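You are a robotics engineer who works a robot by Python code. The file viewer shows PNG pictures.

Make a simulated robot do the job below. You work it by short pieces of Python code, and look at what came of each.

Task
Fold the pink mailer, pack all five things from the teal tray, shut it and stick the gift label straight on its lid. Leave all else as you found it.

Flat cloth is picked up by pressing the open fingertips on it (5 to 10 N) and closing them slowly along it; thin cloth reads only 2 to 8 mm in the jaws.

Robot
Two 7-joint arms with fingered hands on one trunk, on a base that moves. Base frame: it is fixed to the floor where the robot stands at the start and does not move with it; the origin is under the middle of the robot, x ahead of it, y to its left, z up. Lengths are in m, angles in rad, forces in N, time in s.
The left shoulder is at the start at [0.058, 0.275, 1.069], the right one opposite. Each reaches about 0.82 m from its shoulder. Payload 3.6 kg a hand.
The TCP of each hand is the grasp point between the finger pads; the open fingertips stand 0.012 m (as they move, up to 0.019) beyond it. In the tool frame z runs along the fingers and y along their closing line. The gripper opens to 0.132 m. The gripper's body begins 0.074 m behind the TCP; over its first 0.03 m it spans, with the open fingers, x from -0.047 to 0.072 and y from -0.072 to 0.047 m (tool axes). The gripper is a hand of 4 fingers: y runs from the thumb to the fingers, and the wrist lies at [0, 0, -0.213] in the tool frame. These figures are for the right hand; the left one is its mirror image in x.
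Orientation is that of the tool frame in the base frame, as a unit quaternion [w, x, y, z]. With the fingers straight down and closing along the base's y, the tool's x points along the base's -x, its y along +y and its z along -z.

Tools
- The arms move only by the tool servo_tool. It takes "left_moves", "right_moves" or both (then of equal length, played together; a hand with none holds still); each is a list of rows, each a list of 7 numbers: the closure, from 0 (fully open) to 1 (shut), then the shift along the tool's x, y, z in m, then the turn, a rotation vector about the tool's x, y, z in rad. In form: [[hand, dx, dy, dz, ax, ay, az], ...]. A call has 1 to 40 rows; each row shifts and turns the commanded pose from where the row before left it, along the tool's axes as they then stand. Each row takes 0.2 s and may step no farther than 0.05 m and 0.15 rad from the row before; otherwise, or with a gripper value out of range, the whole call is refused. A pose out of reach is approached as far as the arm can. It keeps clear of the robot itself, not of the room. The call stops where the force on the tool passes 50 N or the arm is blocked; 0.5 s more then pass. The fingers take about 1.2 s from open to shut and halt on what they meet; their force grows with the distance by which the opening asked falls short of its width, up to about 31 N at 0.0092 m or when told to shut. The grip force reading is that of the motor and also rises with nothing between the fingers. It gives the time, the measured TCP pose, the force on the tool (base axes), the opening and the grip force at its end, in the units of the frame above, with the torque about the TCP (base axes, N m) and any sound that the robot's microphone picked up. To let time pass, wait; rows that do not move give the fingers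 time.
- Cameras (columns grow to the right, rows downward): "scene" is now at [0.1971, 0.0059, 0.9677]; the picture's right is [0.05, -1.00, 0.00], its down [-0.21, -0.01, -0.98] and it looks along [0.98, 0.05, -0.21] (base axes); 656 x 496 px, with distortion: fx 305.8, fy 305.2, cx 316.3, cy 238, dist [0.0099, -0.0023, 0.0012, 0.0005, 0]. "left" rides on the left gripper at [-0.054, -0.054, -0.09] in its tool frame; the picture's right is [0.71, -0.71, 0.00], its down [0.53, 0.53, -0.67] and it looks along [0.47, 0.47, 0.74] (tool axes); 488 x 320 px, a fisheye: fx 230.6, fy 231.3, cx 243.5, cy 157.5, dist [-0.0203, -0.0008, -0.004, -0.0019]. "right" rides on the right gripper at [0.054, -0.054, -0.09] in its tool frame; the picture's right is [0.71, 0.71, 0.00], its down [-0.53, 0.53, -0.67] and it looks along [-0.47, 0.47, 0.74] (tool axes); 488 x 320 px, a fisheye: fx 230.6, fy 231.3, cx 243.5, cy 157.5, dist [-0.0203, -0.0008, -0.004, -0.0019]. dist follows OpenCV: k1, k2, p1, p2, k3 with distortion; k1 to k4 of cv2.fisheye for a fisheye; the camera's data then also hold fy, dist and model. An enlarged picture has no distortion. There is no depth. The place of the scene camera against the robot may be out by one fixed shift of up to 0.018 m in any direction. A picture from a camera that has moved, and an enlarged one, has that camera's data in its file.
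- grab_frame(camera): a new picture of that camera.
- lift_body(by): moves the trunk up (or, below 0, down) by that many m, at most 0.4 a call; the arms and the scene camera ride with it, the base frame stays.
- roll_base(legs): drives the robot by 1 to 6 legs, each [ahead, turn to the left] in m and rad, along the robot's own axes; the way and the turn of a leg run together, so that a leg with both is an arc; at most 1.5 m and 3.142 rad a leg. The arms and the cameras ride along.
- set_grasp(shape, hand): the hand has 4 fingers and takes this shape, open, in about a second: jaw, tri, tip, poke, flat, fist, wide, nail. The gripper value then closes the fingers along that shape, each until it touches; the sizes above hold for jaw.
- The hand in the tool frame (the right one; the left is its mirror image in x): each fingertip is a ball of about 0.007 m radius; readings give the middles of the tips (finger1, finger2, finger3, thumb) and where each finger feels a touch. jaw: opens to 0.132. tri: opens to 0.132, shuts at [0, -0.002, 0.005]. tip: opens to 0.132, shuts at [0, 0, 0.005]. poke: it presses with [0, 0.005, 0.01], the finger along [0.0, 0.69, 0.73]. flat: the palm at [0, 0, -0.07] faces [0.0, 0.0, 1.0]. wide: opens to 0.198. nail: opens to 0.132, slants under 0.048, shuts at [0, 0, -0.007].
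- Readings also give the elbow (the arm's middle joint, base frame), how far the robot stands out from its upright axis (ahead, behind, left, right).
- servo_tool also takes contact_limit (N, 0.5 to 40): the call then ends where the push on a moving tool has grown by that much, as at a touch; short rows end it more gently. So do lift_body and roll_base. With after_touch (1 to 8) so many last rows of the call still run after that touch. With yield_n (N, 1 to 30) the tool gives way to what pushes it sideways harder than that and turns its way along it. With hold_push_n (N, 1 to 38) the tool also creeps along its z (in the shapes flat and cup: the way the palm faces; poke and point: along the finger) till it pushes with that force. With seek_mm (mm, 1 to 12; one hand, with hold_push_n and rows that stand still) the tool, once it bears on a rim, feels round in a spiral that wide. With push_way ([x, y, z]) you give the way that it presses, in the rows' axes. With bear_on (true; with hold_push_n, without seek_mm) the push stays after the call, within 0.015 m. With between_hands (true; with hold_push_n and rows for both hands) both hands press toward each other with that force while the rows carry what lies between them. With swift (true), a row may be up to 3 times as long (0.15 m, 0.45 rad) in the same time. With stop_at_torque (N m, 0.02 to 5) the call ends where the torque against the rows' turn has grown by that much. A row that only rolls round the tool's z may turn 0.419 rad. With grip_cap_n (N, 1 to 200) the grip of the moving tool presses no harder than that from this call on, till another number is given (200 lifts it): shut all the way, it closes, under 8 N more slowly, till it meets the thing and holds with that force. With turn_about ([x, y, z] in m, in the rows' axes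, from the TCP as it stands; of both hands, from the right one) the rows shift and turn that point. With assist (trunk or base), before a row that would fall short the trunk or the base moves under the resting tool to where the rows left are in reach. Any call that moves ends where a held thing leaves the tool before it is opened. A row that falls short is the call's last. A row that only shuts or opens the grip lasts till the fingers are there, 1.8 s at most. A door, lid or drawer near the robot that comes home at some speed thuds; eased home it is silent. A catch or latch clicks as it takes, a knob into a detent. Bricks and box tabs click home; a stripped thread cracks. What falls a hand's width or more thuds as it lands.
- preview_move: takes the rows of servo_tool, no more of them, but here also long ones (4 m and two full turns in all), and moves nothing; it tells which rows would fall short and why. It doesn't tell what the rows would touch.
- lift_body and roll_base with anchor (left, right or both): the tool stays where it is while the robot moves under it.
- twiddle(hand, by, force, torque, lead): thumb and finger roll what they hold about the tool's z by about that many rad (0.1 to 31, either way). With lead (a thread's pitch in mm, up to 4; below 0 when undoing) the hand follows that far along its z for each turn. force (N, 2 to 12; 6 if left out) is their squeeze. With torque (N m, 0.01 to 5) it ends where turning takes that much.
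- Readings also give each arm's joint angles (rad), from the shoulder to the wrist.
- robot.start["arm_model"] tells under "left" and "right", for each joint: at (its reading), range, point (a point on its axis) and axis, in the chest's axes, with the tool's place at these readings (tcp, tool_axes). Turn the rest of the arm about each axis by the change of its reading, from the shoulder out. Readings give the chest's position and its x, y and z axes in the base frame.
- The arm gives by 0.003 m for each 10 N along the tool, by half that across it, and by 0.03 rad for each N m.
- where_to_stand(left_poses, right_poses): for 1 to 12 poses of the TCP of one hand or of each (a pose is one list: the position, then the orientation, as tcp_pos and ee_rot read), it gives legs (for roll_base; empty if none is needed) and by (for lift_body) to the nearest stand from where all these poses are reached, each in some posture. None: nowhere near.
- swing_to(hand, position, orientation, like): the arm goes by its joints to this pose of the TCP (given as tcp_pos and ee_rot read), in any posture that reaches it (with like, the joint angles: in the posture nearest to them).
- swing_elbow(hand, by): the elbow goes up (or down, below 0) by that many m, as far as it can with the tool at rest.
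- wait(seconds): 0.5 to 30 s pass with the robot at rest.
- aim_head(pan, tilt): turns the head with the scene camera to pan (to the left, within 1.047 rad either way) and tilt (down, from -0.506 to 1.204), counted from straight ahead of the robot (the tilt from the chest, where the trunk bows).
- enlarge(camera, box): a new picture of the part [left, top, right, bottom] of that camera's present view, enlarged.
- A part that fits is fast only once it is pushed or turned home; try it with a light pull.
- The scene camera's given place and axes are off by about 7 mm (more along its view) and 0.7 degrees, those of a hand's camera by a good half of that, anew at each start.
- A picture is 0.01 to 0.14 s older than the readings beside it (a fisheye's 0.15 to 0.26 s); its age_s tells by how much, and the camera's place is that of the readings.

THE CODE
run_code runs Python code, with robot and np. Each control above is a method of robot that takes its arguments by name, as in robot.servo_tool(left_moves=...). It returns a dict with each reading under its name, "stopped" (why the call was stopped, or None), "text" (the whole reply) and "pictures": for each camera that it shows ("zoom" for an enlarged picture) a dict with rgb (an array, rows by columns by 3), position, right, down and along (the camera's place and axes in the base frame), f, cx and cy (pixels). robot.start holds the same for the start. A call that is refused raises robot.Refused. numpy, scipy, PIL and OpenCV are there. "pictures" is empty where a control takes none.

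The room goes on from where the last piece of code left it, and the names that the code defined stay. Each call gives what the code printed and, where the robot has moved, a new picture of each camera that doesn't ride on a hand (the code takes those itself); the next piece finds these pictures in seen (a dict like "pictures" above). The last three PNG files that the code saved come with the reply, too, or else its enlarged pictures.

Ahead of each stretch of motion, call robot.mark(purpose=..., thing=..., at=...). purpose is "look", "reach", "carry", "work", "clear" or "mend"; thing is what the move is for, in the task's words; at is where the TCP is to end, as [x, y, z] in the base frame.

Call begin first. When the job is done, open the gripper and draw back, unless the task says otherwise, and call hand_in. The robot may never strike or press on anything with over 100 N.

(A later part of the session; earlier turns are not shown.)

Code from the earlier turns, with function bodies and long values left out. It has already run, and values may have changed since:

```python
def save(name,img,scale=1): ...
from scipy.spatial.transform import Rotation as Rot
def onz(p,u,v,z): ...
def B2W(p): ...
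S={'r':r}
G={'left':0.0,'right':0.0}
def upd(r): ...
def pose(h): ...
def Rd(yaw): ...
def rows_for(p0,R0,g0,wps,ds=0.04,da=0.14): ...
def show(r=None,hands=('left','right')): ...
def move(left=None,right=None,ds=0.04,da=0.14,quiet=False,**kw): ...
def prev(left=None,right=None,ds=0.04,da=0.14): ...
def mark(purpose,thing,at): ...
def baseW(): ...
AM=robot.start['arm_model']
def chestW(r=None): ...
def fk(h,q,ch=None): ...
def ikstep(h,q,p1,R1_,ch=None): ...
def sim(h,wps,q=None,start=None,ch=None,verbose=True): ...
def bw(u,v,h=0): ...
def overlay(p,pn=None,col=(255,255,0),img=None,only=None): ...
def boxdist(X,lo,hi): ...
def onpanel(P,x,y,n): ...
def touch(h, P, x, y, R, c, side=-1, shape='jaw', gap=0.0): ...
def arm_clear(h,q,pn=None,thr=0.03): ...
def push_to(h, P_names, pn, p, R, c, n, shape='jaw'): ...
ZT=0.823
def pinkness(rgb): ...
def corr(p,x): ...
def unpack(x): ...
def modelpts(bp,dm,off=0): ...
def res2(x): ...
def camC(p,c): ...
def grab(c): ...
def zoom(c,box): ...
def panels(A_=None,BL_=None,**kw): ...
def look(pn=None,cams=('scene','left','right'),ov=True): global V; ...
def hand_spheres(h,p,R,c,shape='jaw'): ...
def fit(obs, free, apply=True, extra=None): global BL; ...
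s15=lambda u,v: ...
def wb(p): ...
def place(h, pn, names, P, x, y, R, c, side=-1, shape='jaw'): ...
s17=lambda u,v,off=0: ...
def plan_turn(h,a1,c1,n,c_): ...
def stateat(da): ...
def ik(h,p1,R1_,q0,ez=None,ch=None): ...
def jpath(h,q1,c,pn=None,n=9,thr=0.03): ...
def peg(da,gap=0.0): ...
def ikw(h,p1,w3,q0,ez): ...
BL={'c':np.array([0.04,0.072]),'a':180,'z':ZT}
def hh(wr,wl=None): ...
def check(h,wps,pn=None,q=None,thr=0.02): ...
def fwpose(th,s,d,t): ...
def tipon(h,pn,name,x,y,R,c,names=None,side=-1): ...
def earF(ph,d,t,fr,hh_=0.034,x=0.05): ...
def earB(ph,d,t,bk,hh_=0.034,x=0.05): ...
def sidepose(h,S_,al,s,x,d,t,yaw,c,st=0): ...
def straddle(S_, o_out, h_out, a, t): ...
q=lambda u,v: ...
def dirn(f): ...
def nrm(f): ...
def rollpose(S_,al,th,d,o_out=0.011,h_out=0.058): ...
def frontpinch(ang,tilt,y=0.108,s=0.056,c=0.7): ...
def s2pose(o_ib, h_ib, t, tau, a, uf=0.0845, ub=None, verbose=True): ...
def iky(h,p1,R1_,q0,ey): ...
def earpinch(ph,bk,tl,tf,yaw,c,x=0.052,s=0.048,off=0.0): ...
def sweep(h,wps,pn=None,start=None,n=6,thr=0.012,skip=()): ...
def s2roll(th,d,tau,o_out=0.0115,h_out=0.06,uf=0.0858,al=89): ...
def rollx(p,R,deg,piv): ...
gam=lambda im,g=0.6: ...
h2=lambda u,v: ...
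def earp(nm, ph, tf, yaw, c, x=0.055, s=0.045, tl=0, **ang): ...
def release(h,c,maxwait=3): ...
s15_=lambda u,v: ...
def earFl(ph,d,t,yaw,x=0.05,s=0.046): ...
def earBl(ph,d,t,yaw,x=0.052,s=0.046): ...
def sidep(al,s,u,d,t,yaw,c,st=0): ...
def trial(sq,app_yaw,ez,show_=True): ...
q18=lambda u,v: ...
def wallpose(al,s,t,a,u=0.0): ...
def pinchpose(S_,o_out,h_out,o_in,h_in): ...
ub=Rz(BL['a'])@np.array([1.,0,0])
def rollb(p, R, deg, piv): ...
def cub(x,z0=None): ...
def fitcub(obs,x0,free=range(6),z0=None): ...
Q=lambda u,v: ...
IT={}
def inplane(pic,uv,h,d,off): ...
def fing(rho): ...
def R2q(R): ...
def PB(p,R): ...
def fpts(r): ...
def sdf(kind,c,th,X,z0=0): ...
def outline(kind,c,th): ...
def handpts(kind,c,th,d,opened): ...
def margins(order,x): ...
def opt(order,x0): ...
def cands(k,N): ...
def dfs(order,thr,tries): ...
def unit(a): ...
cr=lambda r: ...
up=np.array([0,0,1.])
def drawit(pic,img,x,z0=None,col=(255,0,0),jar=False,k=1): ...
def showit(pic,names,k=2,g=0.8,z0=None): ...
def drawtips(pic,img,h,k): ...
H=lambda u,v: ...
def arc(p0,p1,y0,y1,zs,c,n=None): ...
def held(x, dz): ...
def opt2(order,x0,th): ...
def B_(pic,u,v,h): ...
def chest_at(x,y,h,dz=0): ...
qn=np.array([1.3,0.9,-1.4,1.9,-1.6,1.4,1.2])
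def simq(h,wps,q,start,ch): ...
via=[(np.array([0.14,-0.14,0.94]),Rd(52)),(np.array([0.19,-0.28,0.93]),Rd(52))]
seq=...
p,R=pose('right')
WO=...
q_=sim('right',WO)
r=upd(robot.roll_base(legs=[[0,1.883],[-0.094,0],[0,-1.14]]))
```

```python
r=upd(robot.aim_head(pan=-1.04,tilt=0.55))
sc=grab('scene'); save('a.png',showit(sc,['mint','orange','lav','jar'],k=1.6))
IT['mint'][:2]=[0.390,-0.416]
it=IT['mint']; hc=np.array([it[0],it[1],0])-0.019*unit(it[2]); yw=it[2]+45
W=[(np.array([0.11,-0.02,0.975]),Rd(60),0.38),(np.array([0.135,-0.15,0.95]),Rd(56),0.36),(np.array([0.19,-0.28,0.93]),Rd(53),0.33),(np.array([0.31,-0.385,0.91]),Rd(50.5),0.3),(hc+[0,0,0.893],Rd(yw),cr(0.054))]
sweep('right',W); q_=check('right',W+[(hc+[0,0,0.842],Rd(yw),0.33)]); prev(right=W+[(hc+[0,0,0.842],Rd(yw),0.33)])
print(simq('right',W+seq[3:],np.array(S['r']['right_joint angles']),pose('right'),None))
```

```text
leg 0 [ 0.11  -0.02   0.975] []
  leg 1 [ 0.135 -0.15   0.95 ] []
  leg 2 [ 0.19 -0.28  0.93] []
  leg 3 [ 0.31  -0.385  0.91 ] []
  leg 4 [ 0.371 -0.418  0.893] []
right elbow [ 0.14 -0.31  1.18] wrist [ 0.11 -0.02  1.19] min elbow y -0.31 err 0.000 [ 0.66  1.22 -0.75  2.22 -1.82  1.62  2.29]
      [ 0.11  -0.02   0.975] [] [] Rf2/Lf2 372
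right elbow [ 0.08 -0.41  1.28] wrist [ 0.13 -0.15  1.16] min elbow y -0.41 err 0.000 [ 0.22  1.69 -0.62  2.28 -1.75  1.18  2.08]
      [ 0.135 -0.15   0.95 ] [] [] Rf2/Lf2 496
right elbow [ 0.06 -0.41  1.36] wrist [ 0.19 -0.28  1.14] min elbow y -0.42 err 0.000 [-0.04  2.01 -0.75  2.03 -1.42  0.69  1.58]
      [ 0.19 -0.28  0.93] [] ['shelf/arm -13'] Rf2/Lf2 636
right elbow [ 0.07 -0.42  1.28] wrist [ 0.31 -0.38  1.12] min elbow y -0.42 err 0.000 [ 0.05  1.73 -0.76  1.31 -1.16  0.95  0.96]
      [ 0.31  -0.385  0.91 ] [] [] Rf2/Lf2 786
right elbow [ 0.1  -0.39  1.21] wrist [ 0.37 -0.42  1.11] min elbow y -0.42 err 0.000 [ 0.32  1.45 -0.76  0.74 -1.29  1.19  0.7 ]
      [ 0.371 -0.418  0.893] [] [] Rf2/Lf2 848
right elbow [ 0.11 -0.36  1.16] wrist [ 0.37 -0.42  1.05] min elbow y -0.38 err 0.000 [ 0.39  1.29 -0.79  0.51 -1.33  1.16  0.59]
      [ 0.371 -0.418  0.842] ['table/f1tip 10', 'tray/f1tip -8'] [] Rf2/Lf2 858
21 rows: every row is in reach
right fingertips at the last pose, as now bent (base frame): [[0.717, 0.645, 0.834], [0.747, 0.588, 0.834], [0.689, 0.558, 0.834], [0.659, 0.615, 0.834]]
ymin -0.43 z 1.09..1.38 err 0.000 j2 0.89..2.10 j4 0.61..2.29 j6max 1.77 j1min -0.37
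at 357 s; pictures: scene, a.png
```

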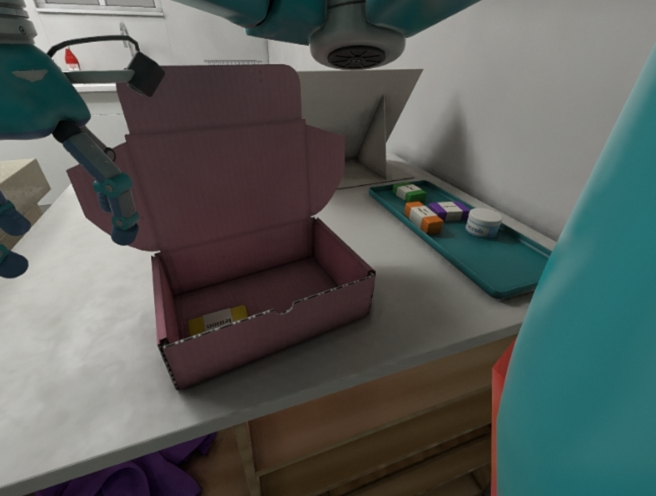

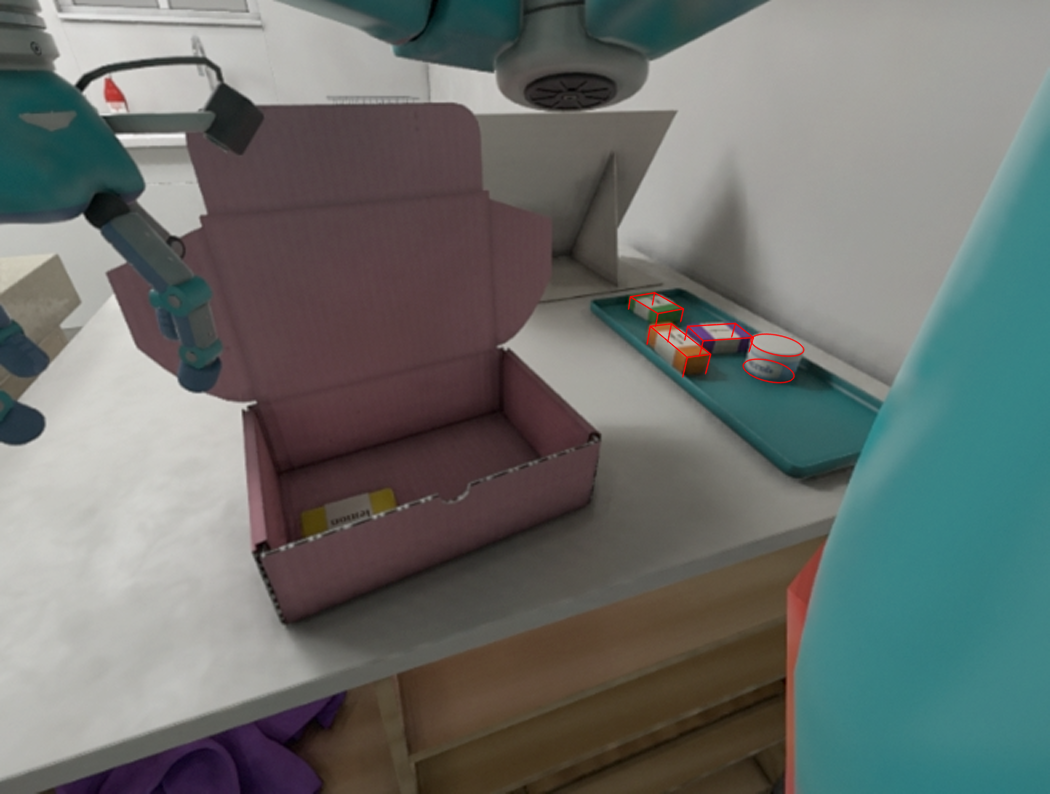

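```python
p,R=pose('right'); q0=np.array(S['r']['right_joint angles'])
for ez in(1.13,1.11,1.09):
    qe,e=ik('right',p,R,q0,ez=ez); print(ez,qe.round(2),fk('right',qe)[2][3].round(3),arm_clear('right',qe,thr=0.08),simq('right',W+seq[3:],qe,(p,R),None))
q1=sim('right',[(np.array([0.11,0.0,0.945]),Rd(60))])
for ez in(1.09,1.07,1.05):
    qe,e=ik('right',np.array([0.11,0.0,0.945]),Rd(60),q1,ez=ez); print(ez,qe.round(2),fk('right',qe)[2][3].round(3),arm_clear('right',qe,thr=0.08),simq('right',W[1:]+seq[3:],qe,(np.array([0.11,0.0,0.945]),Rd(60)),None))
```

```text
1.13 [ 0.91  0.7  -0.75  1.89 -1.94  1.91  2.31] [ 0.138 -0.143  1.13 ] ['lid/arm 68', 'tuck/arm 39', 'dL/arm 73'] ymin -0.51 z 1.13..1.40 err 0.111 j2 0.79..2.57 j4 0.61..2.27 j6max 1.90 j1min -1.15
1.11 [ 0.88  0.67 -0.7   1.89 -1.97  1.96  2.29] [ 0.132 -0.141  1.119] ['lid/arm 65', 'tuck/arm 41', 'dL/arm 69'] ymin -0.51 z 1.10..1.40 err 0.111 j2 0.76..2.57 j4 0.60..2.27 j6max 1.95 j1min -1.15
1.09 [ 0.88  0.67 -0.7   1.89 -1.97  1.96  2.29] [ 0.132 -0.141  1.119] ['lid/arm 65', 'tuck/arm 41', 'dL/arm 69'] ymin -0.51 z 1.10..1.40 err 0.111 j2 0.76..2.57 j4 0.60..2.27 j6max 1.95 j1min -1.15
right elbow [ 0.14 -0.29  1.16] wrist [ 0.11 -0.    1.16] min elbow y -0.29 err 0.000 [ 0.67  1.13 -0.82  2.15 -1.9   1.6   2.29]
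1.09 [ 0.47  0.93 -0.52  2.13 -2.04  1.85  2.18] [ 0.109 -0.281  1.09 ] ['tuck/arm 63'] ymin -0.51 z 1.09..1.29 err 0.000 j2 0.91..1.72 j4 0.60..2.26 j6max 1.81 j1min -1.00
1.07 [ 0.43  0.85 -0.44  2.13 -2.1   1.93  2.14] [ 0.097 -0.276  1.07 ] ['tuck/arm 63'] ymin -0.51 z 1.07..1.21 err 0.000 j2 0.86..1.42 j4 0.60..2.26 j6max 1.90 j1min -0.87
1.05 [ 0.41  0.83 -0.42  2.13 -2.12  1.96  2.12] [ 0.092 -0.273  1.063] ['tuck/arm 63'] ymin -0.51 z 1.07..1.19 err 0.000 j2 0.84..1.34 j4 0.60..2.26 j6max 1.93 j1min -0.83
at 357 s; pictures: none, as the robot has not moved
```

```python
mark('reach','mint soap',hc+[0,0,0.842])
r=move(right=[(np.array([0.11,0.0,0.945]),Rd(60),0.38)])
r=upd(robot.swing_elbow(hand='right',by=float(1.066-B2W(r['right_elbow'])[2]))); show(r,('right',))
check('right',W[1:]); print(simq('right',W[1:]+seq[3:],np.array(S['r']['right_joint angles']),pose('right'),None))
look(panels(),cams=('right',),ov=False); save('b.png',overlay(dict(V['right'],rgb=gam(V['right']['rgb'],0.6)),panels()),2.4)
```

```text
t 358.2 stopped: None
right p [0.1097 0.0029 0.945 ] z [-0.  0. -1.] y [-0.87  0.5   0.  ] F [0.6 0.6 0.6] gap 0.081 gf 0.1 elb [ 0.15 -0.28  1.17] q [ 0.73  1.16 -0.89  2.14 -1.88  1.55  2.31]
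  > right joints allow a turn about the tool's z of: [0.698, -5.411]
  > stops so far: 1
t 359.3 stopped: None
right p [0.1098 0.0025 0.9448] z [-0.01  0.   -1.  ] y [-0.87  0.5   0.01] F [-0.1 -0.3 -0.4] gap 0.0811 gf 0.2 elb [ 0.1  -0.27  1.07] q [ 0.44  0.84 -0.44  2.13 -2.1   1.94  2.14]
  > stops so far: 1
right elbow [ 0.04 -0.42  1.13] wrist [ 0.13 -0.15  1.16] min elbow y -0.42 err 0.000 [-0.1   1.18 -0.01  2.26 -1.95  1.72  1.93]
      [ 0.135 -0.15   0.95 ] [] [] Rf2/Lf2 496
right elbow [-0.02 -0.48  1.16] wrist [ 0.19 -0.28  1.14] min elbow y -0.48 err 0.000 [-0.52  1.21  0.35  2.   -1.89  1.53  1.51]
      [ 0.19 -0.28  0.93] [] [] Rf2/Lf2 636
right elbow [ 0.03 -0.45  1.16] wrist [ 0.31 -0.38  1.12] min elbow y -0.48 err 0.000 [-0.25  1.27  0.22  1.29 -1.84  1.46  1.01]
      [ 0.31  -0.385  0.91 ] [] [] Rf2/Lf2 786
right elbow [ 0.09 -0.39  1.15] wrist [ 0.37 -0.42  1.11] min elbow y -0.42 err 0.000 [ 0.18  1.23  0.    0.73 -1.92  1.44  0.69]
      [ 0.371 -0.418  0.893] [] [] Rf2/Lf2 848
ymin -0.51 z 1.07..1.21 err 0.000 j2 0.86..1.41 j4 0.60..2.26 j6max 1.90 j1min -0.86
at 359 s; pictures: scene, b.png
```

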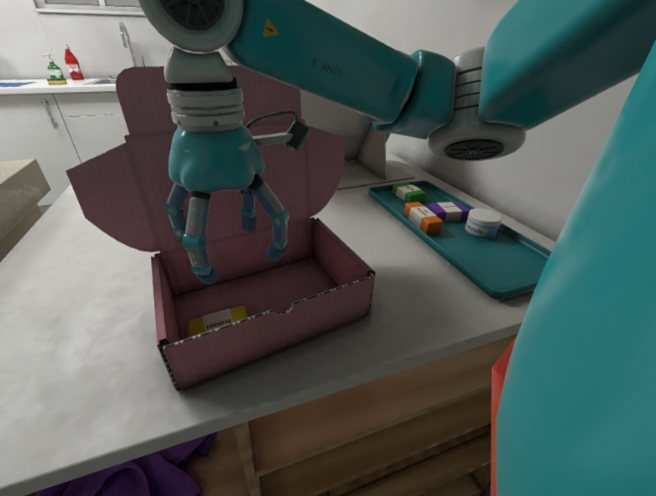

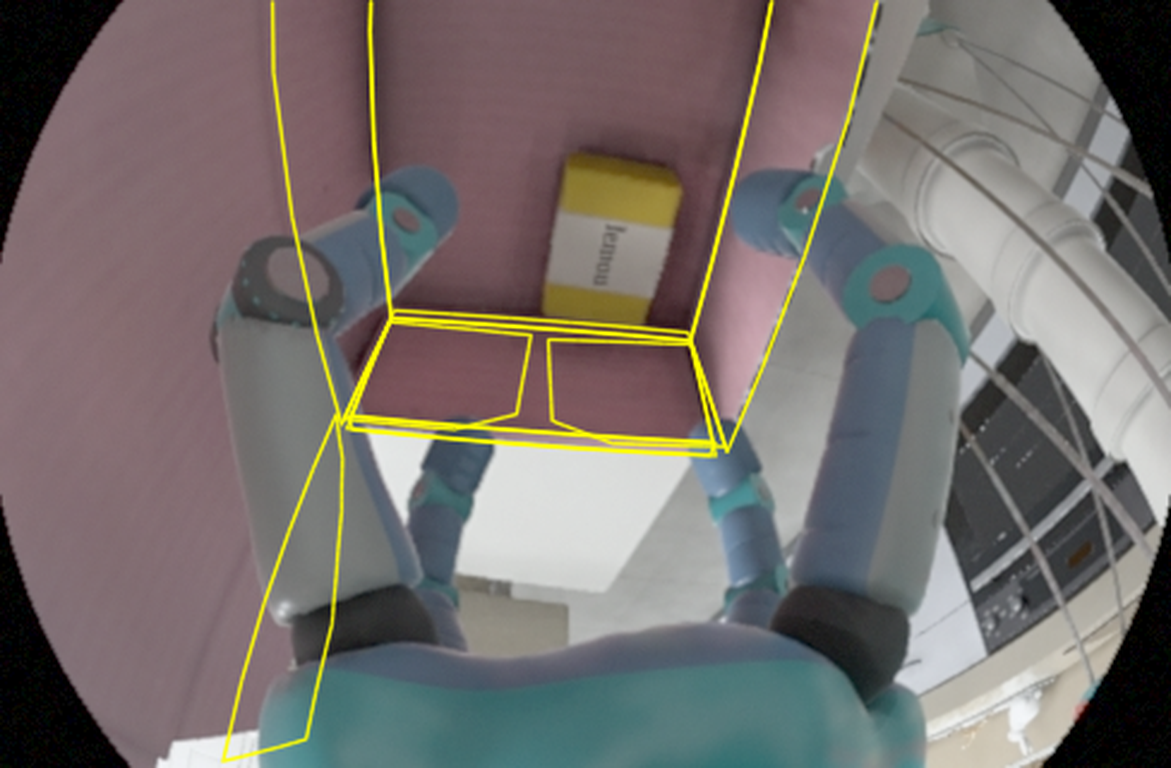

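```python
pic=V['right']; print([wb(onz(pic,u/2.4,v/2.4,ZT+0.020)).round(4) for u,v in((563,170),(684,182),(541,318),(648,326))])
r=move(right=W[1:3]); e=B2W(r['right_elbow'])
if e[2]<1.27 and e[1]>-0.52 and not r['stopped']:
    r=move(right=W[3:])
R3z=zoom('right',[150,30,350,190]); save('a.png',showit(R3z,['mint']))
```

```text
[array([ 0.005 , -0.0269,  0.02  ]), array([ 0.0511, -0.0263,  0.02  ]), array([ 0.001, -0.097,  0.02 ]), array([ 0.0488, -0.0965,  0.02  ])]
t 361.5 stopped: None
right p [ 0.1891 -0.2832  0.9295] z [ 0.  0. -1.] y [-0.8  0.6  0. ] F [-0.  -1.1  0.4] gap 0.0873 gf 0.0 elb [ 0.   -0.48  1.24] q [-0.7   1.47  0.3   1.99 -1.74  1.24  1.57]
  > right joints allow a turn about the tool's z of: [1.396, -4.538]
  > stops so far: 1
t 363.2 stopped: None
right p [ 0.3697 -0.4161  0.8932] z [ 0.  0. -1.] y [-0.77  0.64 -0.  ] F [-0.4 -0.6  0.9] gap 0.0928 gf 0.0 elb [ 0.09 -0.4   1.17] q [ 0.16  1.32 -0.19  0.76 -1.71  1.36  0.72]
  > right joints allow a turn about the tool's z of: [2.269, -3.665]
  > stops so far: 1
at 363 s; pictures: scene, a.png
```

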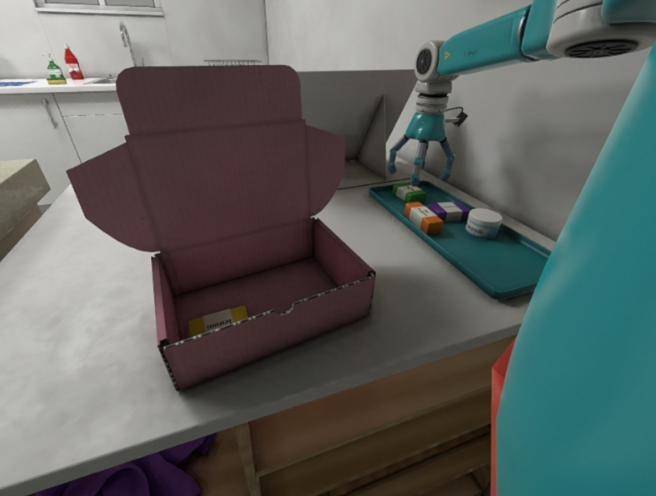

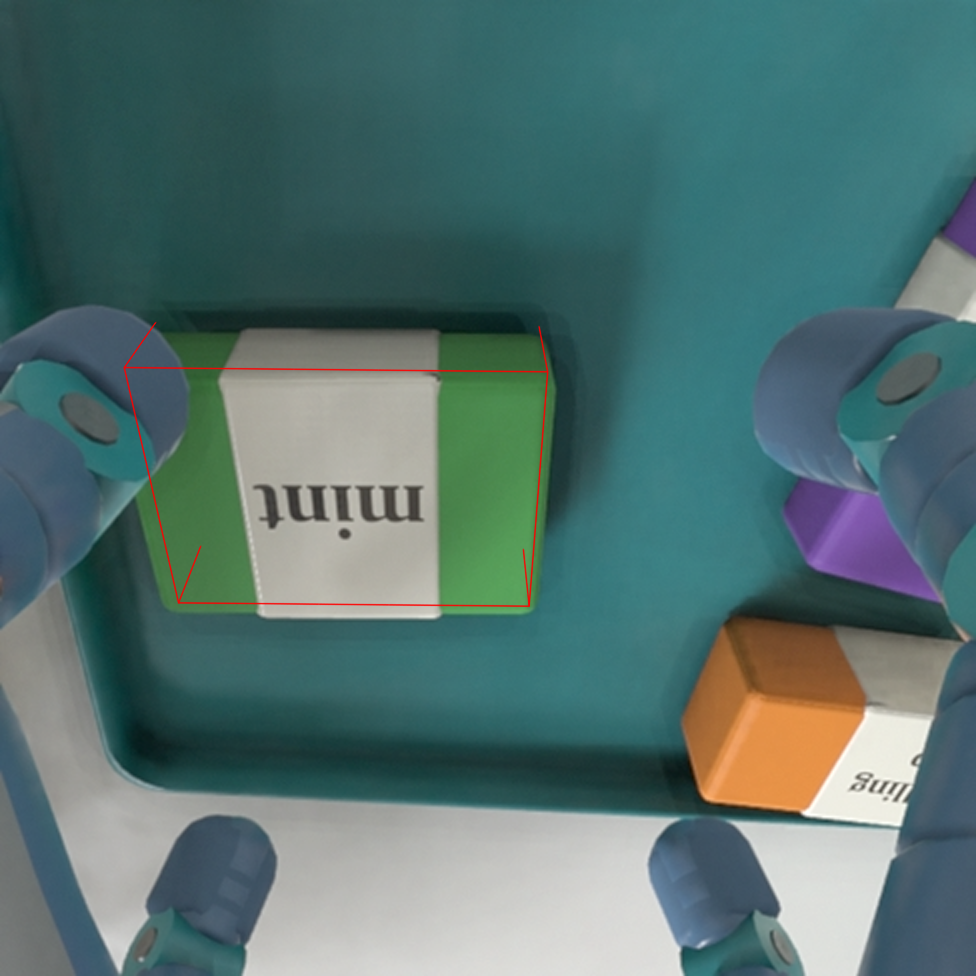

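```python
IT['mint']=fitcub([(R3z,(-1,-1,1),H(556,380)),(R3z,(-1,1,1),H(534,612)),(R3z,(1,1,1),H(165,612)),(R3z,(-0.48,-1,1),H(440,378)),(R3z,(0.48,-1,1),H(220,379)),(R3z,(-1,-1,0),H(545,334)),(R3z,(-0.48,-1,0),H(440,333)),(R3z,(0.48,-1,0),H(243,333))],IT['mint'],z0=0.827)
print('orange far end',onz(R3z,*H(750,692),0.854).round(4),onz(R3z,*H(712,803),0.854).round(4),'lav',onz(R3z,*H(818,572),0.848).round(4))
it=IT['mint']; hc=np.array([it[0],it[1],0])-0.019*unit(it[2]); yw=it[2]+45
print(hc,yw,[(hc+0.052*unit(yw+90*k)).round(3) for k in range(4)])
```

```text
[ 0.3905 -0.415   5.0282  0.0707  0.0445  0.0201] res [0.6 1.3 0.6 1.2 1.  0.3 0.4 0.3]
orange far end [ 0.3104 -0.3861  0.854 ] [ 0.3089 -0.3546  0.854 ] lav [ 0.304  -0.4102  0.848 ]
[ 0.3716 -0.4167  0.    ] 50.028180154452954 [array([ 0.405, -0.377,  0.   ]), array([ 0.332, -0.383,  0.   ]), array([ 0.338, -0.457,  0.   ]), array([ 0.411, -0.45 ,  0.   ])]
at 363 s; pictures: none, as the robot has not moved
```

```python
import re, ast
def cmdpos(h):
    r=robot.preview_move(**{h+'_moves':[[G[h],0,0,0,0,0,0]]})
    m=re.search(h+r' fingertips at the last pose[^:]*: (\[\[.*?\]\])',r['text']); T=B2W(np.array(ast.literal_eval(m.group(1))))
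    p,R=pose(h); return T.mean(0)-R@np.array(S['r'][h+'_fingertips']).mean(0)
def movec(left=None,right=None,**kw):   # waypoints meant for the commanded pose
    o={}
    for h,w in(('left',left),('right',right)):
        if w:
            d=pose(h)[0]-cmdpos(h); o[h]=[(x[0]+d,)+tuple(x[1:]) for x in w]
    return move(**o,**kw)
print(cmdpos('right'),pose('right')[0])
r=movec(right=[(hc+[0,0,0.868],Rd(yw),cr(0.051),1),(hc+[0,0,0.849],Rd(yw),cr(0.0505),1),(hc+[0,0,0.8425],Rd(yw),cr(0.0505),1)])
if not r['stopped'] and abs(r['right_ft_force'][2])<2 and not r.get('right_touch'):
    r=upd(robot.servo_tool(right_moves=[[1.0,0,0,0,0,0,0]]*2,grip_cap_n=9)); G['right']=1.0; show(r,('right',)); print(r['right_fingertips'])
Rz_=zoom('right',[130,60,340,220]); save('a.png',showit(Rz_,['mint']))
p,R=pose('right'); yb=BL['a']-180+45; tg=bw(-0.012,0.046,0)
WC=[(p+up*0.022,R,1.0),(p+[-0.008,0.004,0.048],R,1.0),(np.array([0.30,-0.375,0.915]),Rd(51),1.0),(np.array([0.185,-0.275,0.935]),Rd(52),1.0),(np.array([0.14,-0.17,0.942]),Rd(53),1.0),(np.r_[bw(-0.005,0.07,0)[:2],0.938],Rd(yb),1.0),(np.r_[tg[:2],0.92],Rd(yb),1.0)]
Wc=[(w[0],w[1],0.48) for w in WC]; sweep('right',Wc,start=(p,R,0.48),thr=0.03); check('right',Wc[2:]+[(np.r_[bw(-0.018,0.046,0)[:2],0.843],Rd(yb),0.45)])
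```

```text
[ 0.3713 -0.4166  0.8939] [ 0.3697 -0.4161  0.8932]
t 364.1 stopped: None
right p [ 0.3716 -0.4182  0.8419] z [ 0.01 -0.   -1.  ] y [-0.76  0.65 -0.01] F [ 0.4 -0.2 -0.4] gap 0.0858 gf 0.1 elb [ 0.1  -0.37  1.14] q [ 0.27  1.2  -0.26  0.55 -1.77  1.27  0.61]
  > right joints allow a turn about the tool's z of: [2.443, -3.491]
  > stops so far: 1
t 365.8 stopped: None
right p [ 0.3717 -0.4181  0.8421] z [ 0. -0. -1.] y [-0.76  0.64 -0.01] F [-0.3  0.6 -0.6] gap 0.0592 gf 0.0 elb [ 0.1  -0.37  1.14] q [ 0.27  1.2  -0.26  0.55 -1.77  1.27  0.61]
  > right_touch: [[0.0245, -0.0046, 0.0057], -, -, -]
  > right joints allow a turn about the tool's z of: [2.443, -3.491]
  > stops so far: 1
[[0.0283, -0.0001, 0.0061], [0.0001, 0.0288, 0.0059], [-0.0409, 0.0003, 0.0045], [0.0008, -0.0398, 0.0056]]
  leg 0 [ 0.372 -0.418  0.864] [(13, 'table/f2tip'), (-5, 'tray/f2tip')]
  leg 1 [ 0.364 -0.414  0.89 ] [(18, 'tray/f2tip')]
  leg 2 [ 0.3   -0.375  0.915] []
  leg 3 [ 0.185 -0.275  0.935] []
  leg 4 [ 0.14  -0.17   0.942] [(27, 'dL+/f3'), (30, 'sL-/f2tip')]
  leg 5 [ 0.146 -0.091  0.938] [(26, 'sL-/f1tip'), (27, 'iL+/f1tip'), (28, 'oL-/f1tip'), (27, 'lid+/f3'), (27, 'dL+/th')]
  leg 6 [ 0.149 -0.066  0.92 ] [(19, 'lid+/th'), (25, 'dL+/th'), (25, 'sL-/f1tip'), (25, 'iL-/f1tip'), (25, 'tuck+/body')]
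right elbow [ 0.04 -0.46  1.22] wrist [ 0.3  -0.37  1.13] min elbow y -0.46 err 0.000 [-0.34  1.48  0.01  1.37 -1.58  1.24  1.09]
      [ 0.3   -0.375  0.915] [] [] Rf2/Lf2 777
right elbow [ 0.02 -0.47  1.27] wrist [ 0.18 -0.28  1.15] min elbow y -0.47 err 0.000 [-0.76  1.58  0.28  2.01 -1.68  1.14  1.64]
      [ 0.185 -0.275  0.935] [] [] Rf2/Lf2 632
right elbow [ 0.06 -0.44  1.24] wrist [ 0.14 -0.17  1.15] min elbow y -0.46 err 0.000 [-0.12  1.57 -0.25  2.24 -1.8   1.28  2.04]
      [ 0.14  -0.17   0.942] [] [] Rf2/Lf2 519
right elbow [ 0.1  -0.38  1.16] wrist [ 0.15 -0.09  1.15] min elbow y -0.41 err 0.000 [ 0.27  1.28 -0.46  2.16 -1.9   1.56  2.12]
      [ 0.146 -0.091  0.938] [] [] Rf2/Lf2 456
right elbow [ 0.1  -0.35  1.14] wrist [ 0.15 -0.07  1.13] min elbow y -0.35 err 0.000 [ 0.34  1.19 -0.54  2.1  -1.97  1.58  2.13]
      [ 0.149 -0.066  0.92 ] ['lid+/th 19'] ['tuck/arm 28'] Rf2/Lf2 441
right elbow [ 0.09 -0.34  1.1 ] wrist [ 0.16 -0.07  1.06] min elbow y -0.35 err 0.000 [ 0.29  1.08 -0.64  1.93 -2.12  1.45  2.05]
      [ 0.155 -0.065  0.843] ['base+/f1tip 8', 'back+/th 10', 'lid+/th 15', 'sL+/f1 17', 'iL-/f1 12', 'table/f1tip 11'] ['lid/arm 21', 'tuck/arm 20'] Rwrist/Lf2 454
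at 366 s; pictures: scene, a.png
```

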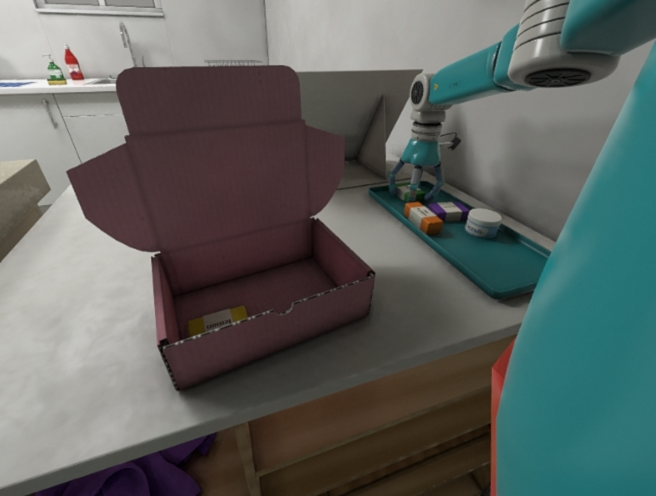

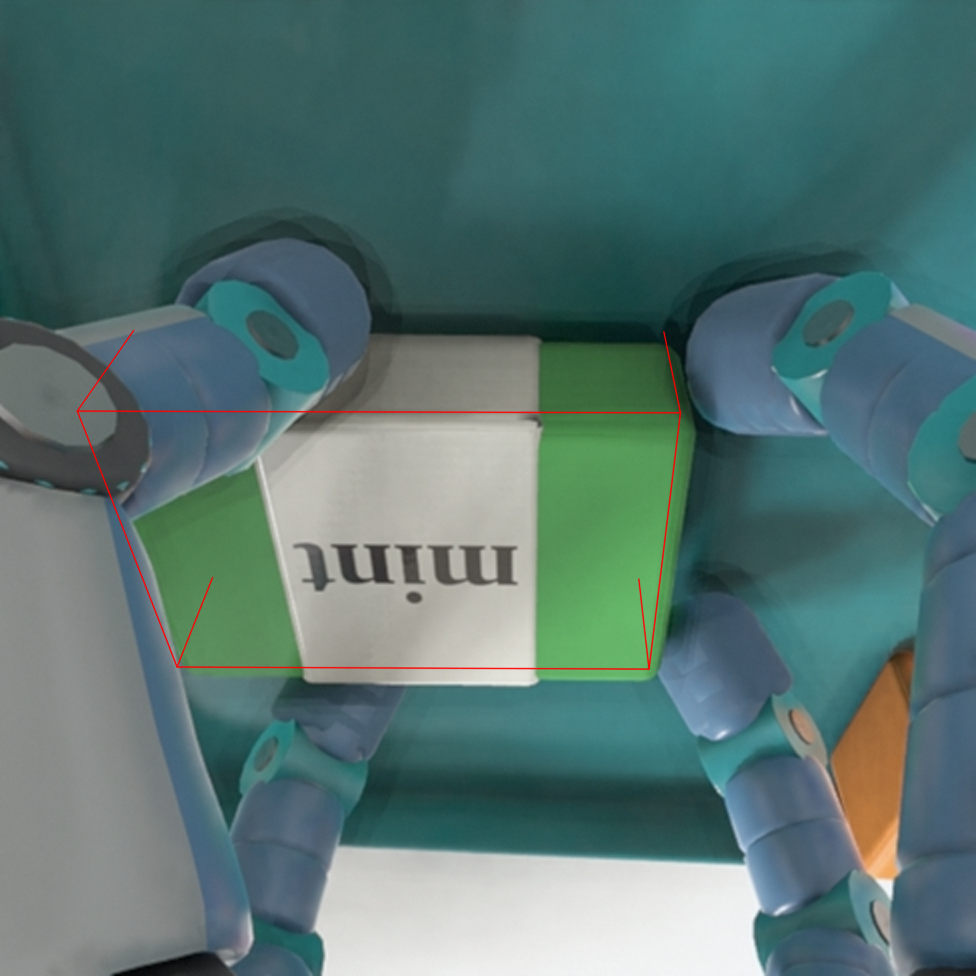

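```python
r=upd(robot.wait(seconds=0.6)); show(r,('right',)); print(r['right_fingertips'])
def holding(r,f=5): return r['right_finger_force']>f and sum(1 for t in re.findall(r'\[[^\[\]]*\]',re.search(r'right_touch: (.*)',r['text']).group(1)))>=3
if holding(r):
    mark('carry','mint soap',np.r_[bw(-0.018,0.046,0)[:2],0.842])
    r=movec(right=WC)
    Rz_=zoom('right',[130,60,340,220]); p,R=pose('right'); ywn=np.degrees(np.arctan2(-R[0,1],R[1,1]))
    IT['h']=np.array([*(p+0.018*unit(ywn-45))[:2],ywn-45,0.0707,0.0445,0.020]); save('a.png',showit(Rz_,['h'],z0=p[2]-0.0152))
    V['right']=grab('right'); save('b.png',overlay(dict(V['right'],rgb=gam(V['right']['rgb'],0.6)),panels()),2.4); print(wb(p))
```

```text
t 366.4 stopped: None
right p [ 0.3718 -0.4181  0.8419] z [ 0. -0. -1.] y [-0.76  0.64 -0.01] F [-0.   0.2  0.1] gap 0.0557 gf 8.9 elb [ 0.1  -0.37  1.14] q [ 0.27  1.2  -0.26  0.55 -1.77  1.27  0.61]
  > right_touch: [[0.0202, -0.0036, 0.0045], [-0.0024, 0.0193, 0.0043], [-0.0349, -0.0031, 0.0046], [-0.0025, -0.0349, 0.0054]]
  > stops so far: 1
[[0.023, -0.0004, 0.0046], [0.0004, 0.0232, 0.0046], [-0.0387, 0.0006, 0.005], [0.0009, -0.0381, 0.0047]]
t 369.9 stopped: None
right p [ 0.1529 -0.0662  0.9227] z [-0. -0. -1.] y [-0.81  0.58  0.  ] F [ 0.2  0.7 -1.1] gap 0.0536 gf 9.1 elb [ 0.1  -0.35  1.14] q [ 0.33  1.17 -0.5   2.09 -1.97  1.61  2.12]
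  > right_touch: [[0.0173, -0.003, 0.0025], [-0.0037, 0.0174, 0.004], [-0.0351, -0.0033, 0.0055], [-0.0028, -0.0349, 0.0045]]
  > right joints allow a turn about the tool's z of: [1.047, -5.236]
  > stops so far: 1
[-0.0156  0.0465  0.0997]
at 370 s; pictures: scene, a.png, b.png
```

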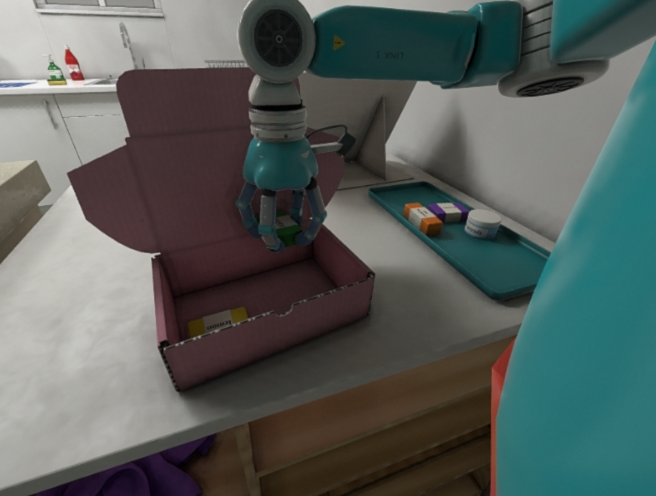

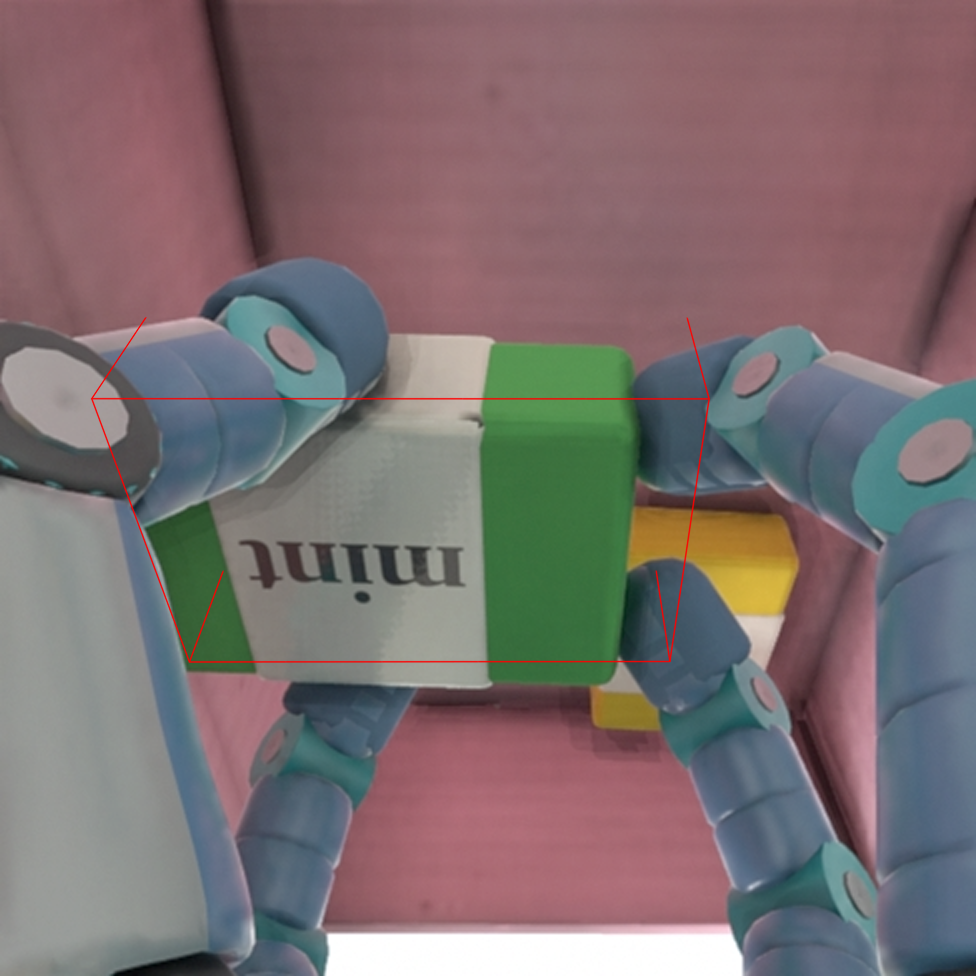

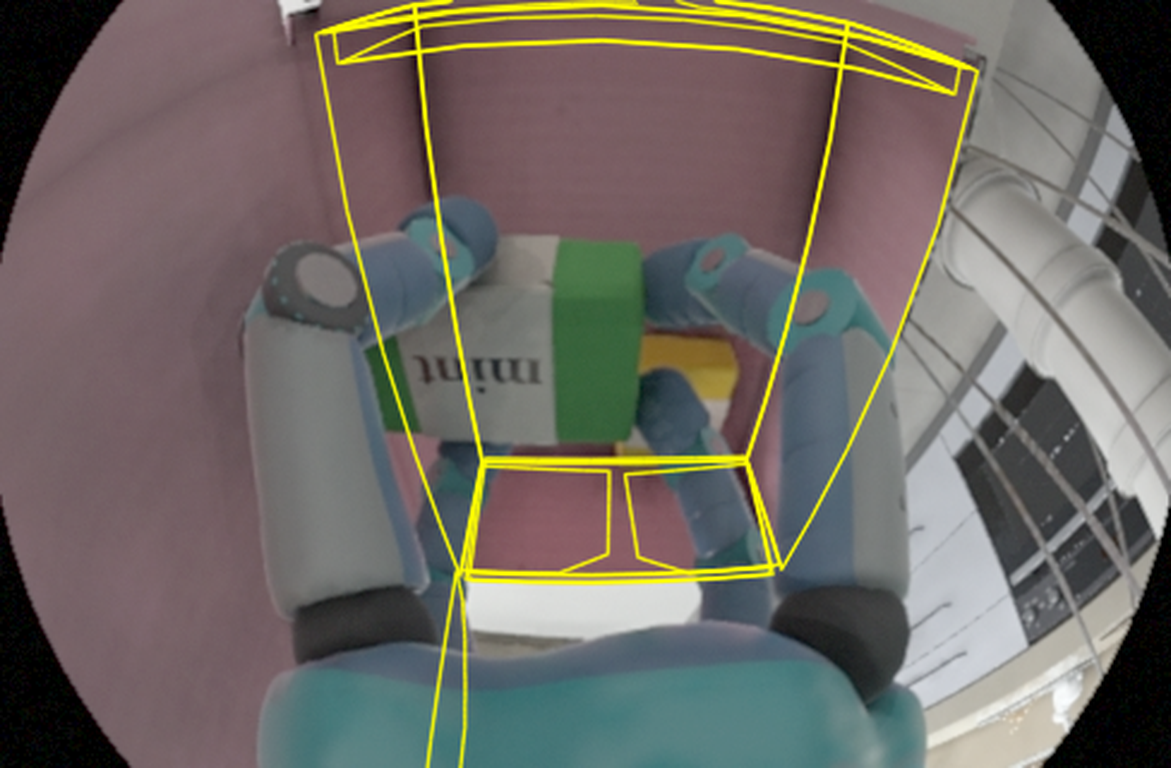

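```python
xh=fitcub([(Rz_,(-1,-1,1),H(642,428)),(Rz_,(-1,1,1),H(612,683)),(Rz_,(-0.48,-1,1),H(484,424)),(Rz_,(-0.48,1,1),H(488,682)),(Rz_,(0.48,1,1),H(258,674)),(Rz_,(-1,-1,0),H(628,347)),(Rz_,(-0.48,-1,0),H(490,343))],IT['h'],free=(0,1,2,4,5),z0=p[2]-0.0152)
d=(xh[:2]-p[:2])@unit(xh[2])[:2]; ac=(xh[:2]-p[:2])@unit(xh[2]+90)[:2]; print('d',d,'across',ac,'yaw',xh[2])
print('back floor',wb(onz(Rz_,*H(215,30),ZT)).round(4),wb(onz(Rz_,*H(262,250),ZT)).round(4),'front floor',wb(onz(Rz_,*H(968,205),ZT)).round(4))
yp=ywn+(BL['a']-180-xh[2])
tg=bw(-0.0715+0.0353+d,0.053,0); print(wb(tg),yp)
r=movec(right=[(np.r_[tg[:2],0.905],Rd(yp),1.0),(np.r_[tg[:2],0.868],Rd(yp),1.0),(np.r_[tg[:2],0.847],Rd(yp),1.0)])
if not r['stopped'] and np.linalg.norm(r['right_ft_force'])<2.5:
    r=movec(right=[(np.r_[tg[:2],0.835],Rd(yp),1.0,5)],contact_limit=2.0); print(wb(pose('right')[0]))
look(cams=('right',),ov=False)
```

```text
[ 0.1779 -0.0586  7.7826  0.0707  0.0451  0.02  ] res [0.5 1.5 0.9 1.1 1.5 0.7 0.5]
d 0.02581636895934025 across 0.004174302212858388 yaw 7.782617395951688
back floor [-0.0775  0.0842  0.    ] [-0.0771  0.0422  0.    ] front floor [0.074 0.052 0.   ]
[-0.0104  0.053   0.    ] 55.917782297335556
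t 371.0 stopped: None
right p [ 0.1488 -0.0737  0.8485] z [-0. -0. -1.] y [-0.83  0.56 -0.  ] F [ 0.1  0.1 -1.4] gap 0.0537 gf 8.8 elb [ 0.08 -0.35  1.11] q [ 0.25  1.09 -0.6   1.98 -2.12  1.48  2.03]
  > right_touch: [[0.0182, -0.0035, 0.0025], [-0.0027, 0.0184, 0.0043], [-0.035, -0.003, 0.0051], [-0.003, -0.0345, 0.0049]]
  > right joints allow a turn about the tool's z of: [1.571, -5.236]
  > stops so far: 1
t 372.6 stopped: stopped in row 5 (right hand): the force on the tool changed by as much as was asked; the commanded pose now lies on the row's line, as far along as the tool got
right p [ 0.1506 -0.0731  0.8395] z [ 0. -0. -1.] y [-0.83  0.56 -0.  ] F [-0.2 -0.8  0.4] gap 0.0543 gf 9.0 elb [ 0.08 -0.35  1.1 ] q [ 0.24  1.08 -0.61  1.96 -2.14  1.46  2.02]
  > right_touch: [[0.0179, -0.0043, 0.0033], [-0.0038, 0.0184, 0.0037], [-0.0338, -0.0033, 0.0045], [-0.0024, -0.0356, 0.0042]]
  > right joints allow a turn about the tool's z of: [1.571, -5.236]
  > stops so far: 1
  > stopped in row 5 (right hand): the force on the tool changed by as much as was asked; the commanded pose now lies on the row's line, as far along as the tool got
[-0.0122  0.0529  0.0165]
at 373 s; pictures: scene, b.png
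```

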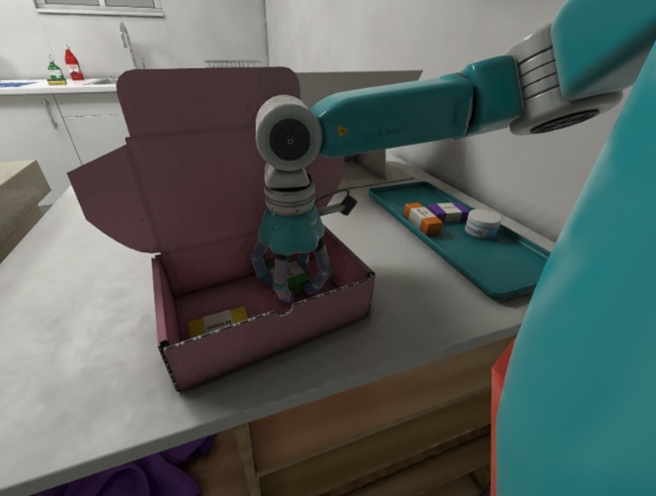

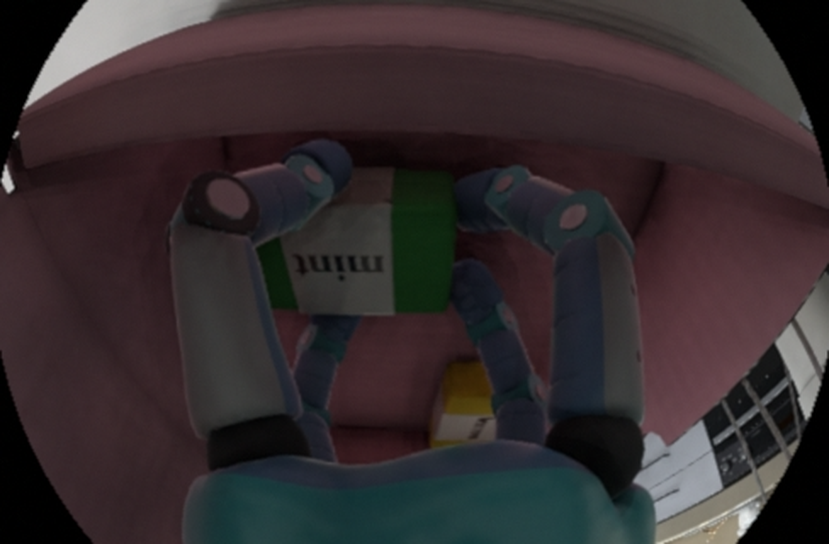

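```python
p,R=pose('right'); mark('clear','mint soap',p+up*0.08)
r=release('right',cr(0.0442)); p,R=pose('right')
IT['jar'][:2]=[0.205,-0.459]; jc=np.r_[IT['jar'][:2],0]
W1=[(p+up*0.035,R,G['right']),(p+up*0.07+ub*0.003,R,G['right']),(np.r_[bw(0.0,0.08,0)[:2],0.932],Rd(55),0.43),(np.array([0.14,-0.18,0.935]),Rd(55),0.42),(np.array([0.18,-0.33,0.915]),Rd(55),0.4)]
W2=[(jc+[-0.004,0.03,0.902],Rd(55),0.38),(jc+[0,0,0.893],Rd(55),0.38)]
sweep('right',W1+W2,thr=0.015); check('right',W1[3:]+W2)
mark('reach','salt scrub jar',jc+[0,0,0.86])
if r['right_finger_force']<1.5:
    r=movec(right=W1); check('right',W2+[(jc+[0,0,0.86],Rd(55),0.38)])
```

```text
released right [0.045 0.043 0.044 0.044] want 0.044 gf 0.0 waits 0 None None
  leg 0 [ 0.151 -0.073  0.874] [(10, 'base+/f3tip'), (15, 'back+/th'), (14, 'eFL+/f1'), (14, 'oL+/f1'), (5, 'sL+/f1'), (4, 'iL-/f1'), (13, 'table/f3tip')]
  leg 1 [ 0.148 -0.073  0.91 ] [(9, 'sL-/f1'), (8, 'iL-/f1')]
  leg 2 [ 0.143 -0.102  0.932] [(12, 'sL-/f1tip'), (12, 'iL-/f1tip')]
  leg 3 [ 0.14  -0.18   0.935] []
  leg 4 [ 0.18  -0.33   0.915] []
  leg 5 [ 0.201 -0.429  0.902] []
  leg 6 [ 0.205 -0.459  0.893] []
right elbow [ 0.06 -0.44  1.25] wrist [ 0.14 -0.18  1.15] min elbow y -0.44 err 0.000 [-0.18  1.58 -0.22  2.23 -1.81  1.25  1.98]
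      [ 0.14  -0.18   0.935] [] [] Rf2/Lf2 528
right elbow [-0.01 -0.49  1.28] wrist [ 0.18 -0.33  1.13] min elbow y -0.49 err 0.000 [-0.99  1.56  0.38  1.93 -1.66  1.01  1.43]
      [ 0.18  -0.33   0.915] [] [] Rf2/Lf2 681
right elbow [-0.03 -0.5   1.27] wrist [ 0.2  -0.43  1.11] min elbow y -0.50 err 0.000 [-1.02  1.44  0.41  1.65 -1.54  1.02  1.03]
      [ 0.201 -0.429  0.902] [] ['wall/arm 48'] Rf2/Lf2 780
right elbow [-0.04 -0.5   1.26] wrist [ 0.2  -0.46  1.11] min elbow y -0.50 err 0.000 [-0.98  1.42  0.37  1.55 -1.51  1.01  0.91]
      [ 0.205 -0.459  0.893] [] ['wall/arm 46'] Rf2/Lf2 810
t 376.6 stopped: None
right p [ 0.1815 -0.3291  0.9119] z [ 0.01  0.   -1.  ] y [-0.82  0.57 -0.  ] F [0.4 0.6 0.3] gap 0.0781 gf 0.0 elb [-0.02 -0.49  1.25] q [-0.89  1.45  0.37  1.93 -1.72  1.12  1.4 ]
  > right joints allow a turn about the tool's z of: [1.571, -4.363]
  > stops so far: 1
right elbow [-0.05 -0.51  1.24] wrist [ 0.2  -0.43  1.11] min elbow y -0.51 err 0.000 [-0.95  1.36  0.43  1.65 -1.62  1.11  1.03]
      [ 0.201 -0.429  0.902] [] ['wall/arm 43'] Rf2/Lf2 780
right elbow [-0.05 -0.51  1.24] wrist [ 0.2  -0.46  1.11] min elbow y -0.51 err 0.000 [-0.92  1.34  0.4   1.55 -1.6   1.1   0.91]
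      [ 0.205 -0.459  0.893] [] ['wall/arm 42'] Rf2/Lf2 810
right elbow [-0.04 -0.5   1.22] wrist [ 0.2  -0.46  1.07] min elbow y -0.50 err 0.000 [-0.82  1.32  0.27  1.49 -1.63  1.05  0.9 ]
      [ 0.205 -0.459  0.86 ] ['tray/f1tip 10'] ['wall/arm 47'] Rf2/Lf2 816
at 377 s; pictures: scene
```

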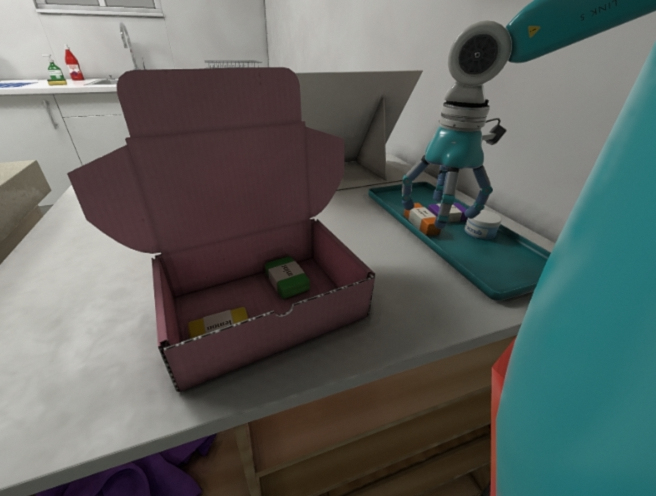

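```python
r=movec(right=W2)
R4z=zoom('right',[140,20,360,190]); save('a.png',showit(R4z,['jar','lav','orange']))
V['right']=grab('right'); save('b.png',showit(V['right'],['jar','lav','orange'],k=2.4))
```

```text
t 377.9 stopped: None
right p [ 0.2069 -0.4573  0.8917] z [-0.  0. -1.] y [-0.82  0.58  0.  ] F [-0.1  0.2 -0.2] gap 0.0808 gf 0.1 elb [-0.05 -0.51  1.23] q [-0.91  1.32  0.42  1.55 -1.61  1.13  0.92]
  > right joints allow a turn about the tool's z of: [2.094, -3.84]
  > stops so far: 1
at 378 s; pictures: scene, a.png, b.png
```

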